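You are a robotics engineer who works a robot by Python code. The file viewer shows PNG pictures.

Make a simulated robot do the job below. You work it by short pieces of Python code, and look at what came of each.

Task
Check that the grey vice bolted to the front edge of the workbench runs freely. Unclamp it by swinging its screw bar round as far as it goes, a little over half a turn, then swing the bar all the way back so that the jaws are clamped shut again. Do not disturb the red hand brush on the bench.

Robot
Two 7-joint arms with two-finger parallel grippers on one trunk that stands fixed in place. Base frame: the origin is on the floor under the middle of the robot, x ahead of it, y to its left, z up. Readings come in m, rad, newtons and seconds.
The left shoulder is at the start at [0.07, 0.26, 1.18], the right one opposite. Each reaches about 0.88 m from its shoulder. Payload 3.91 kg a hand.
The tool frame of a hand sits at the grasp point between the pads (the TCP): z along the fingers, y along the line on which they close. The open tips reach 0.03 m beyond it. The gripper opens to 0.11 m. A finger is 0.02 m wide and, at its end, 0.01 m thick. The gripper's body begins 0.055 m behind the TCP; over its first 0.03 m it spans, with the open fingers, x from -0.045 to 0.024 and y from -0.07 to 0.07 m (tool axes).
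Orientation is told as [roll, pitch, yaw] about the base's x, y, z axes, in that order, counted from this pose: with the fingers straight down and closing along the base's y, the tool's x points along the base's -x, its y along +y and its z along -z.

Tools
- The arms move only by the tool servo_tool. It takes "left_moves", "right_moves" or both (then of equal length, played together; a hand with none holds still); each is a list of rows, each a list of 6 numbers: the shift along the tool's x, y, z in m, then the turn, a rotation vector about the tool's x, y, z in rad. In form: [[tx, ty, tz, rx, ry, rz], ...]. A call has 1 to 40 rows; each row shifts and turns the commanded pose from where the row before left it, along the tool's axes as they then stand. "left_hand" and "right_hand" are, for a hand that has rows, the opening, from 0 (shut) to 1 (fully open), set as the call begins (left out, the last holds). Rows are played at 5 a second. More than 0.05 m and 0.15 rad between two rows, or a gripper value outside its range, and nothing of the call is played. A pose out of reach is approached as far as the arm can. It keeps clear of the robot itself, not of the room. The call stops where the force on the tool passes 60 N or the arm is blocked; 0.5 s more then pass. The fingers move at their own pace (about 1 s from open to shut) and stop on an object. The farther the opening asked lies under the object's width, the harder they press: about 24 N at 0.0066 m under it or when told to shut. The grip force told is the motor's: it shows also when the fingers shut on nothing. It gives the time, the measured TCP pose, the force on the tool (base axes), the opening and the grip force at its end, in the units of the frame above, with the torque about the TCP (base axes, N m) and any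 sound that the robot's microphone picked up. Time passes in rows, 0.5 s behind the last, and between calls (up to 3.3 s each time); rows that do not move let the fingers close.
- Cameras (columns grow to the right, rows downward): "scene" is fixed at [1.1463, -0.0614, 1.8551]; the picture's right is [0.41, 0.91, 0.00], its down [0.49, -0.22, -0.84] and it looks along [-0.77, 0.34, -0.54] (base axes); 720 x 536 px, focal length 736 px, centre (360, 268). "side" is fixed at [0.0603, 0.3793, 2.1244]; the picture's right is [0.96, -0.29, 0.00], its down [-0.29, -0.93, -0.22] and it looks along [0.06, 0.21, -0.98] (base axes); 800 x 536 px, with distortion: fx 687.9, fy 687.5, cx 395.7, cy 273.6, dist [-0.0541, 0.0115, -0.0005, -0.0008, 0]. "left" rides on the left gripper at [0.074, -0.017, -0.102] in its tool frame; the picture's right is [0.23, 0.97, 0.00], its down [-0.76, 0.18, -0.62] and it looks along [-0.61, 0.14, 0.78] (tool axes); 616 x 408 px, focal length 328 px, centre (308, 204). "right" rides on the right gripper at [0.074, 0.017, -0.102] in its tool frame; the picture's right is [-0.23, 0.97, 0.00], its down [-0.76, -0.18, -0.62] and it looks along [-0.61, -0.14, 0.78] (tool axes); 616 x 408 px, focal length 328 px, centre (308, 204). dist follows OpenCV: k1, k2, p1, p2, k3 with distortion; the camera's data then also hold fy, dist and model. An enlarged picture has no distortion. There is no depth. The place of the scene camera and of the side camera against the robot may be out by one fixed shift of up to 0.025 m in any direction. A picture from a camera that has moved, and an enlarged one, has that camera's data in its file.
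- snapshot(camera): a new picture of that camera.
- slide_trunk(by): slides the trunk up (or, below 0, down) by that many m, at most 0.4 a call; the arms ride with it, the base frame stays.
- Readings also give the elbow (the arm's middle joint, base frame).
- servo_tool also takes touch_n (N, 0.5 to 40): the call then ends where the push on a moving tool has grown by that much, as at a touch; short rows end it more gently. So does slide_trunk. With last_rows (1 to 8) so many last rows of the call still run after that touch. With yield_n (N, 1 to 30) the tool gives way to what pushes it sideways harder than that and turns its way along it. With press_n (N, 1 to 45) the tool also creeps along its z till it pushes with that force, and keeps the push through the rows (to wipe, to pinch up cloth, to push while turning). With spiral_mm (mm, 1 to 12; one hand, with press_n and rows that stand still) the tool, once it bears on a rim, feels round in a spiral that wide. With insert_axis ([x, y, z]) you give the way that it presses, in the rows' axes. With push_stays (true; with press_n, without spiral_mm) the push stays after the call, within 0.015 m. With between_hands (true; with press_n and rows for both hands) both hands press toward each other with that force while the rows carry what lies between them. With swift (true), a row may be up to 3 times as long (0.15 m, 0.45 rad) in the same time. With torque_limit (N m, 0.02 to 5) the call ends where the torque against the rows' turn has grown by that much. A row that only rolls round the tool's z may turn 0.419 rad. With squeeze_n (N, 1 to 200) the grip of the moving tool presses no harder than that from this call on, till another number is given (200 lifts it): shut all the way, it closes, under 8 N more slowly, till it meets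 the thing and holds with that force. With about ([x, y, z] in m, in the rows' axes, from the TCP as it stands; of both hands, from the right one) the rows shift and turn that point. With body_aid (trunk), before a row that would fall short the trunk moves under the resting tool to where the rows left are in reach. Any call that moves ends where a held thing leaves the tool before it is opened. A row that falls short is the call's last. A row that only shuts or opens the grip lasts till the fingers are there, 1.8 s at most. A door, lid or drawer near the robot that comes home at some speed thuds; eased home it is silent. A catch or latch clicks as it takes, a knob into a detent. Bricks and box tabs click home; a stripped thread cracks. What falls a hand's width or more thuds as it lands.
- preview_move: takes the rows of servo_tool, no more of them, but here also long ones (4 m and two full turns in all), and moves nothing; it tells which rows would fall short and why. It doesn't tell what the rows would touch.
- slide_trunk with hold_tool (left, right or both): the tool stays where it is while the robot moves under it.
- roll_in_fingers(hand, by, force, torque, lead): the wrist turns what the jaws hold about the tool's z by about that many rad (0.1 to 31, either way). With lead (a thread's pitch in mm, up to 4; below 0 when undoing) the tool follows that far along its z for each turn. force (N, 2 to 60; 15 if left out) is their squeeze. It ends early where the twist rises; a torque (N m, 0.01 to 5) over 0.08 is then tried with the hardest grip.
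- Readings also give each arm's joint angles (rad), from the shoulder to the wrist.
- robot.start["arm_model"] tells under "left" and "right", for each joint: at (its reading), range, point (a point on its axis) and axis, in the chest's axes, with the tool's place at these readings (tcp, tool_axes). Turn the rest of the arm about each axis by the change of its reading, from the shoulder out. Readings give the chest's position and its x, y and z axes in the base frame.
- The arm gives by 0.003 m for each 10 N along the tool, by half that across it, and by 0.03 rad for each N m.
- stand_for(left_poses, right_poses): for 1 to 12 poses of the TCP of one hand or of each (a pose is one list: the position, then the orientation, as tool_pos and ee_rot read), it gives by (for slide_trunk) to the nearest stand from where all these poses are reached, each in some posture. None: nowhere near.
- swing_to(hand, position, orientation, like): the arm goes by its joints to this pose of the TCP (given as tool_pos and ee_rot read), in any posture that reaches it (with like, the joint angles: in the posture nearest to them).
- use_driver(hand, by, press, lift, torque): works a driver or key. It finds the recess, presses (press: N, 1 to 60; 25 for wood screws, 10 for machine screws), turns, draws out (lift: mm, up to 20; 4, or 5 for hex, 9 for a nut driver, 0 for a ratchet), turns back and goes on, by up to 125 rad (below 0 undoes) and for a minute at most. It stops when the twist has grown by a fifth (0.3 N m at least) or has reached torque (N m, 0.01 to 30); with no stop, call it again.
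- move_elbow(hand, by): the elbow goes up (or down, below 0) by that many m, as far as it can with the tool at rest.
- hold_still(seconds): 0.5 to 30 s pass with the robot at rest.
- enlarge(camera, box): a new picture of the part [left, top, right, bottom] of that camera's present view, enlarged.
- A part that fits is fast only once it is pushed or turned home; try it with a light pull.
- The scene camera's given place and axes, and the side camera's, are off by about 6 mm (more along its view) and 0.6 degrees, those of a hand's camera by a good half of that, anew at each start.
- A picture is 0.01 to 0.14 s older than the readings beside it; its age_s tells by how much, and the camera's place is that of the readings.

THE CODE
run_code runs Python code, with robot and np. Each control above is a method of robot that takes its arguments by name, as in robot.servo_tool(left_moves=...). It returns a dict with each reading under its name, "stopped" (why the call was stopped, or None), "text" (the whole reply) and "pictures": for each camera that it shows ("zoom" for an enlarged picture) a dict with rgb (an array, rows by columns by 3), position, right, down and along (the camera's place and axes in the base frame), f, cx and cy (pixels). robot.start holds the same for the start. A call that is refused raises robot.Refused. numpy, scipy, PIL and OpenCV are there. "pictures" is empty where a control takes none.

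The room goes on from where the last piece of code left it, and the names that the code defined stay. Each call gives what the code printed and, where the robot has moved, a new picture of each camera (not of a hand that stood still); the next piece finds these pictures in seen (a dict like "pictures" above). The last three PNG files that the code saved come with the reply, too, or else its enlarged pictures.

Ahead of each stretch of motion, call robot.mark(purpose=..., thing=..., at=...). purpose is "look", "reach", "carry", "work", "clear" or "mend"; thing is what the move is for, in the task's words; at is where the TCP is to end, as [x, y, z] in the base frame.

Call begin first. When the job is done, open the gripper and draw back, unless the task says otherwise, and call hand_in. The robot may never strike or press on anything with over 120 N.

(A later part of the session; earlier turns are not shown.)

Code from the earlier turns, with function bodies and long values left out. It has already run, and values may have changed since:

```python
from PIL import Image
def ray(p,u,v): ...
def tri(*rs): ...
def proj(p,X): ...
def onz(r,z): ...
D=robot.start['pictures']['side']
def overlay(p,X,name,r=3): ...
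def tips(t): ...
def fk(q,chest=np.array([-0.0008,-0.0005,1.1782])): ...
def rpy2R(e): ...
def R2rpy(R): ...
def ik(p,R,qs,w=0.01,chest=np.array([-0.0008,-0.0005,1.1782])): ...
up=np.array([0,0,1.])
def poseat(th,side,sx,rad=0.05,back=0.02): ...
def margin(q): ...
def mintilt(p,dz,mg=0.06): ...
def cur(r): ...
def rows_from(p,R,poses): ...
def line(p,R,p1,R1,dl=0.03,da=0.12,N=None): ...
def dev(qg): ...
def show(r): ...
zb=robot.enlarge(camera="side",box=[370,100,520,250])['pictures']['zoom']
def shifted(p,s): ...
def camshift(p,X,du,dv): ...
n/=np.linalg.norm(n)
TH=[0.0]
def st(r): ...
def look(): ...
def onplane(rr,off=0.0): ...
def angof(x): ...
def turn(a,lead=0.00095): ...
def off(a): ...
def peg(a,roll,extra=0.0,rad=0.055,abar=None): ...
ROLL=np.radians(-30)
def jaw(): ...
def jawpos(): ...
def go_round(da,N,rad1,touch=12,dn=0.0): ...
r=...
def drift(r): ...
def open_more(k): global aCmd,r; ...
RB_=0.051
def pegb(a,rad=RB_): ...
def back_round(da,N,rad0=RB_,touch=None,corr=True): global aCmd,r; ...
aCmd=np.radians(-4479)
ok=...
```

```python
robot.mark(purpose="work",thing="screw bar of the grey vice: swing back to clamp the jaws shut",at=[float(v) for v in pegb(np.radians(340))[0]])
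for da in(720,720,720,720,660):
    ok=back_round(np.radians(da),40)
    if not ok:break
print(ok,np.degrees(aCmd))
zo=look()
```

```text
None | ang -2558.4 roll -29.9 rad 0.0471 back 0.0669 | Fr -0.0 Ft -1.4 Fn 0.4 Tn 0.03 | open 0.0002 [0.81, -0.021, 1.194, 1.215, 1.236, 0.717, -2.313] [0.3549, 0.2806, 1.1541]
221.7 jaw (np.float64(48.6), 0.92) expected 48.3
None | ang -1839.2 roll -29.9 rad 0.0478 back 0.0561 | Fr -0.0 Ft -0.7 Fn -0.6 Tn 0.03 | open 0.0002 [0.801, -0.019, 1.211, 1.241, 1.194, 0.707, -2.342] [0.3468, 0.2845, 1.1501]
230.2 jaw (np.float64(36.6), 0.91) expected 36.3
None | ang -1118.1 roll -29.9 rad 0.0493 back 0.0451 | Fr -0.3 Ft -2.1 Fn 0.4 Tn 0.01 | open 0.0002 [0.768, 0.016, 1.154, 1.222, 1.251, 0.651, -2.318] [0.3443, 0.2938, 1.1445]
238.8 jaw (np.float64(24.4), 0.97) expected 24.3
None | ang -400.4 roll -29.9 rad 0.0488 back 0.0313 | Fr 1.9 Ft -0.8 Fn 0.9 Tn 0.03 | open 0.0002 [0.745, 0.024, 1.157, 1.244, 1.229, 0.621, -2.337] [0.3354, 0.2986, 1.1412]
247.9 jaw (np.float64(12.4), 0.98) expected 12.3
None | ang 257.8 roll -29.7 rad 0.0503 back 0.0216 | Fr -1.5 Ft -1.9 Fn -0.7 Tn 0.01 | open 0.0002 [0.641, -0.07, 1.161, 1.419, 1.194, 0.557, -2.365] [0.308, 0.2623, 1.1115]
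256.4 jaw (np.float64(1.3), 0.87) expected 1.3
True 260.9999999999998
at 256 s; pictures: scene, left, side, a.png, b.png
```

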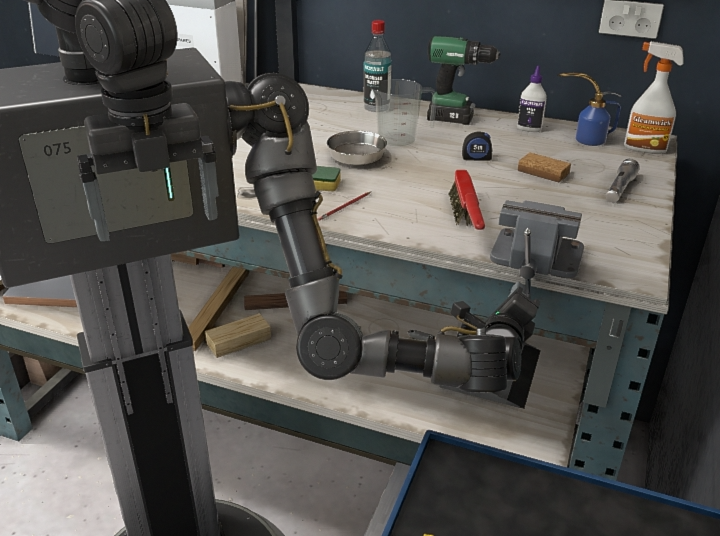

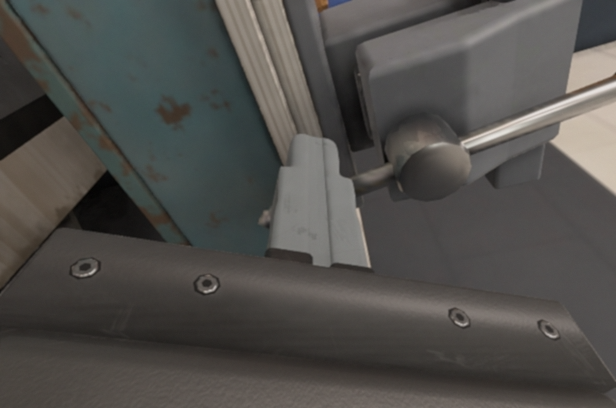

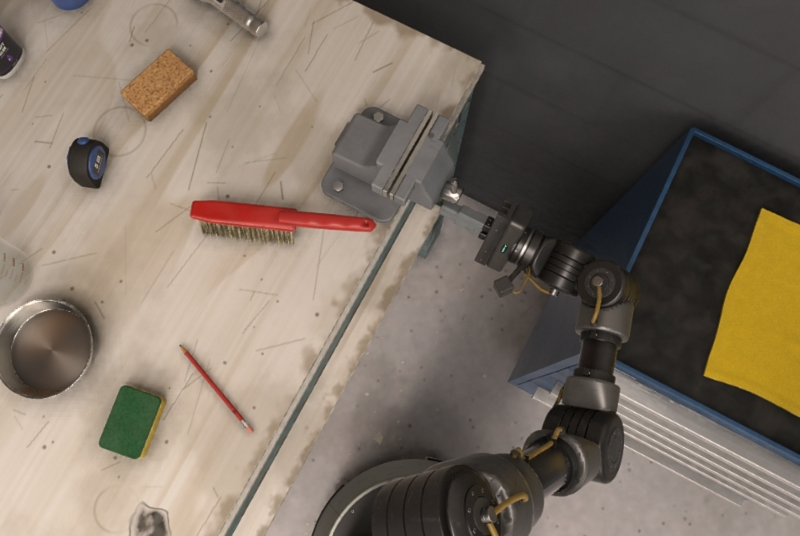

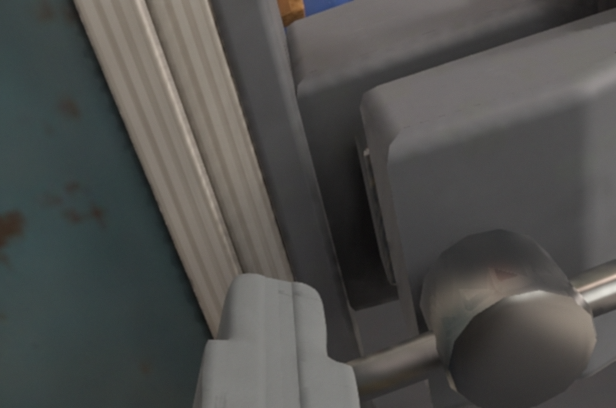

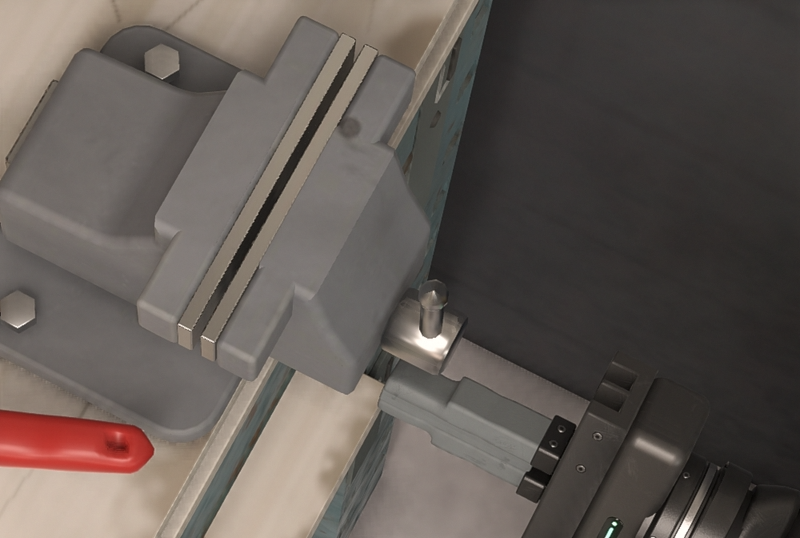

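```python
robot.mark(purpose="work",thing="screw bar of the grey vice: clamp the jaws shut",at=[float(v) for v in pegb(np.radians(340))[0]])
back_round(np.radians(115),28,touch=20,corr=False)
print(jawpos());zo=look()
```

```text
stopped in row 23 (left hand): the force on the tool changed by as much as was asked; the commanded pose now lies on the row's line, as far along as the tool got | ang 340.8 roll -29.8 rad 0.0483 back 0.0179 | Fr -0.1 Ft -8.6 Fn 2.0 Tn 0.05 | open 0.0002 [0.757, 0.054, 1.147, 1.267, 1.215, 0.592, -2.389] [0.3383, 0.3058, 1.1453]
(np.float64(-0.1), 0.83)
at 262 s; pictures: scene, left, side, a.png, b.png
```

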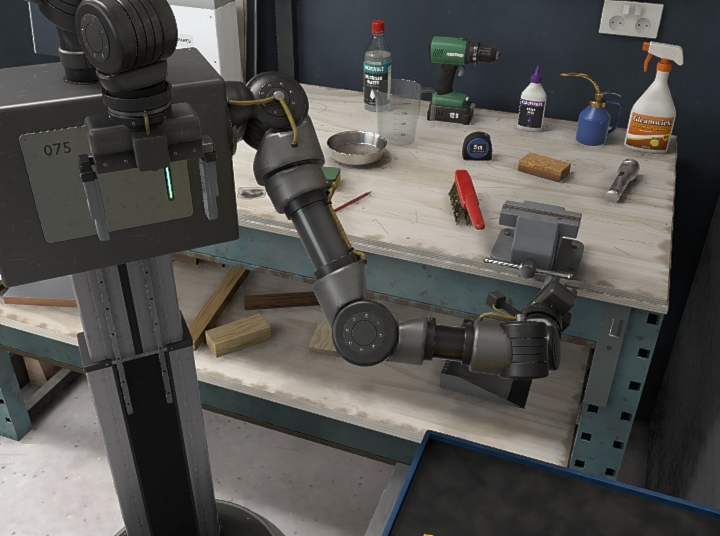

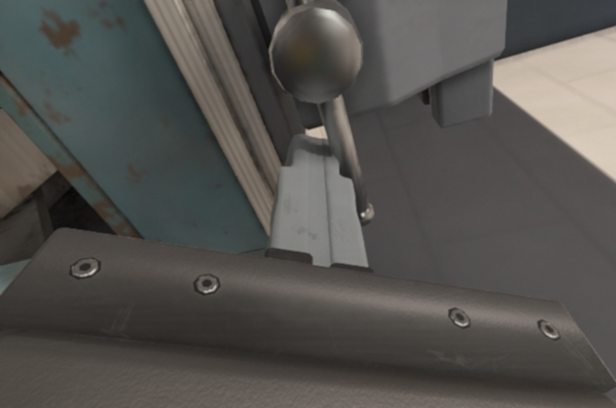

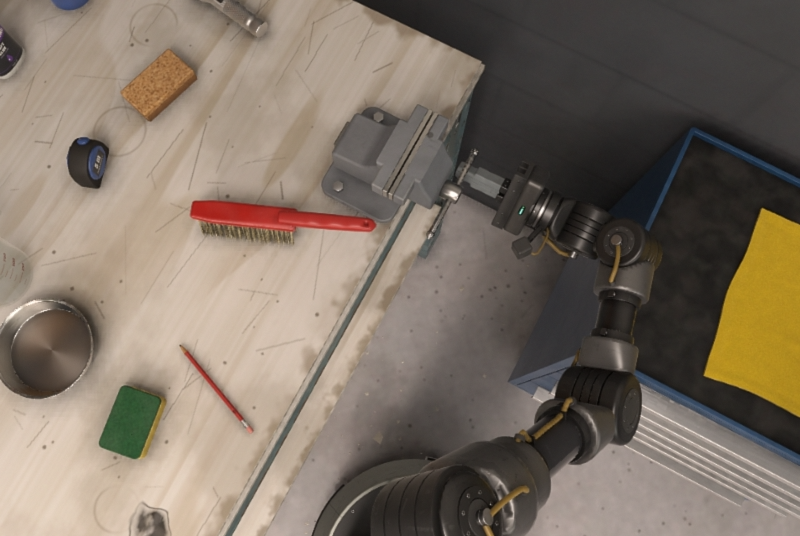

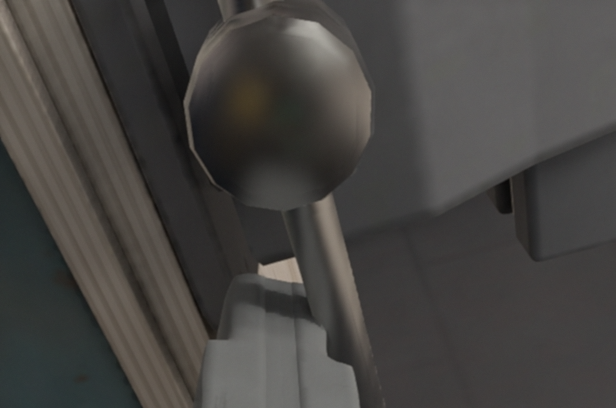

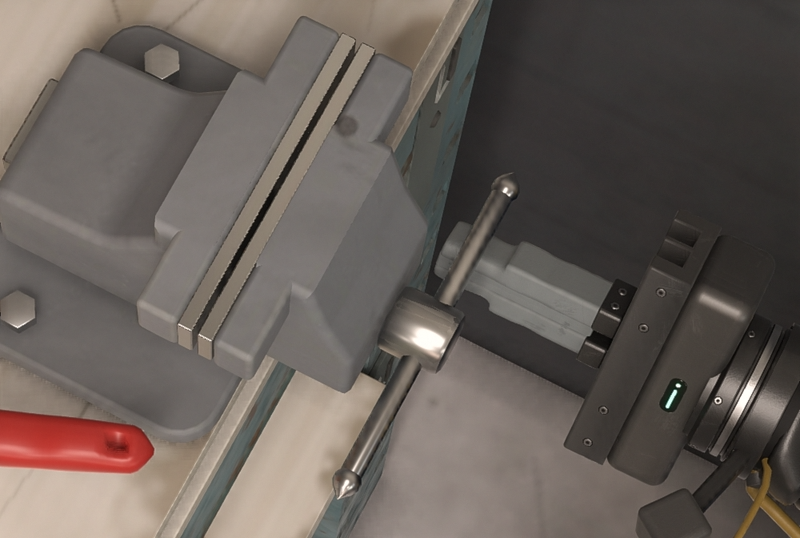

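```python
p,R=cur(r)
w1=[(p-up*0.005+n*0.002,R),(p-up*0.007+n*0.016,R),(p-up*0.007+n*0.034,R)]
w2=line(*w1[-1],p+n*0.125+up*0.03,R,N=5)
pv=robot.preview_move(left_moves=rows_from(p,R,w1+w2));print(pv['text'])
if 'short' not in pv['text']:
    robot.mark(purpose="clear",thing="screw bar of the grey vice",at=[float(v) for v in w2[-1][0]])
    r=robot.servo_tool(left_moves=rows_from(p,R,w1))
    r=robot.servo_tool(left_moves=rows_from(*w1[-1],w2),left_hand=1.0);show(r)
print(jawpos())
b=robot.enlarge(camera="side",box=[370,100,520,250])['pictures']['zoom']
Image.fromarray(np.hstack([zb['rgb'][:,:560],b['rgb'][:,:560]])).save('a.png')
s=robot.snapshot(camera="side")['pictures']['side']['rgb']
Image.fromarray(np.clip(np.abs(s.astype(int)-D['rgb'].astype(int))*3,0,255).astype(np.uint8)).save('b.png')
```

```text
every row is in reach
None t 264.9
   left_tool_pos [0.3805, 0.6045, 1.1283]
   left_ee_rot [1.569, 0.517, 0.784]
   left_force [0.3, -0.1, -0.1]
   left_wrist_torque [0.01, 0.01, 0.01]
   left_opening 0.11
   left_grasp_force 0.0
   left_joint angles [0.974, -0.126, 1.237, 1.23, 1.22, 0.901, -2.374]
   left_elbow [0.3901, 0.2406, 1.2038]
   chest position [0.0002, -0.0004, 1.4088]
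(np.float64(-0.1), 0.84)
at 265 s; pictures: scene, left, side, a.png, b.png
```

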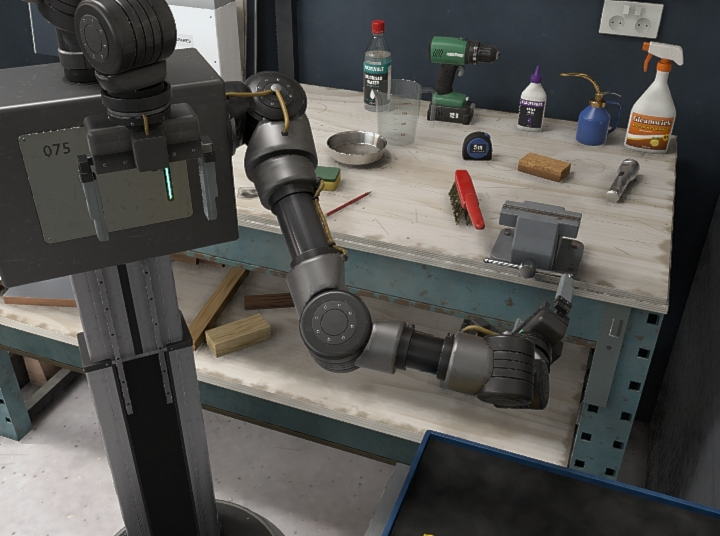

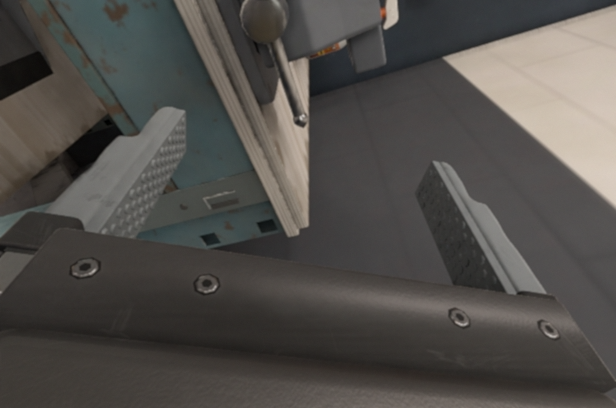

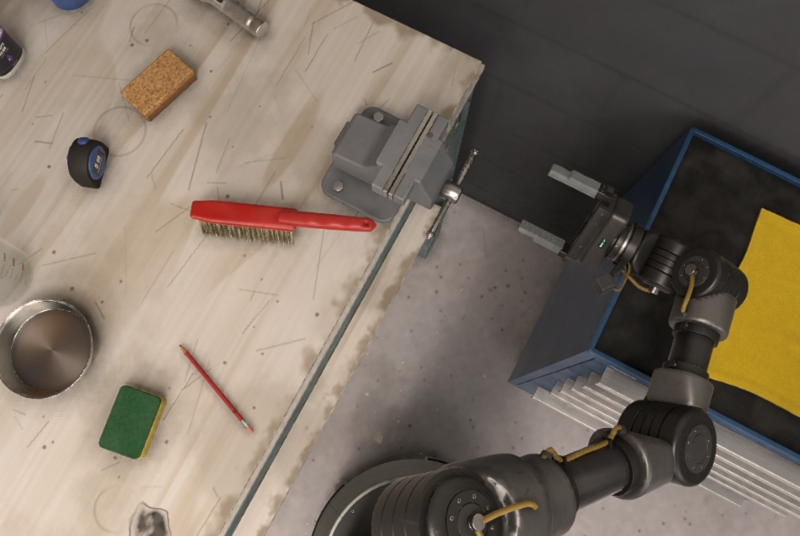

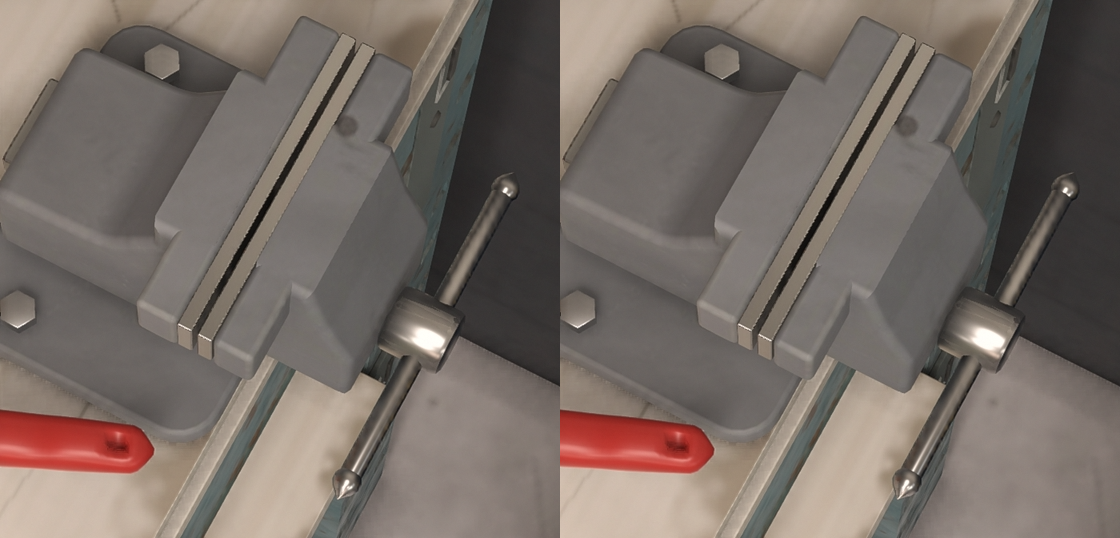

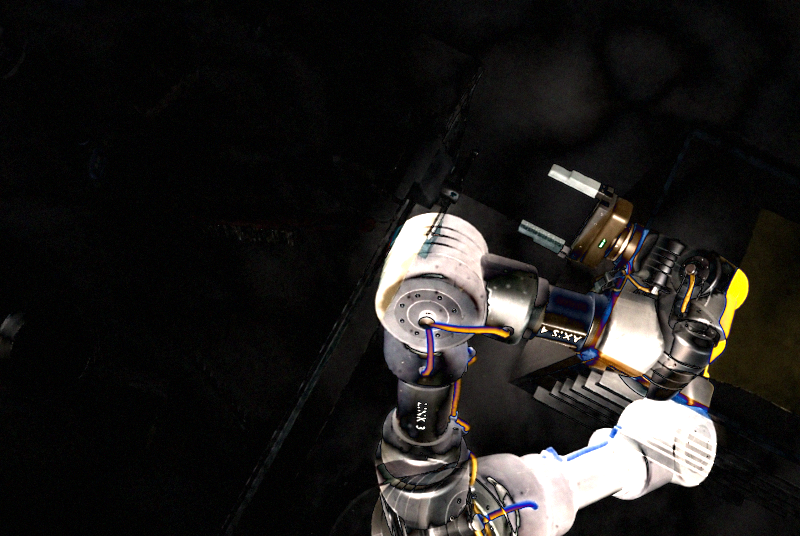

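Request:
hand_in()

```text
Handed in.
```

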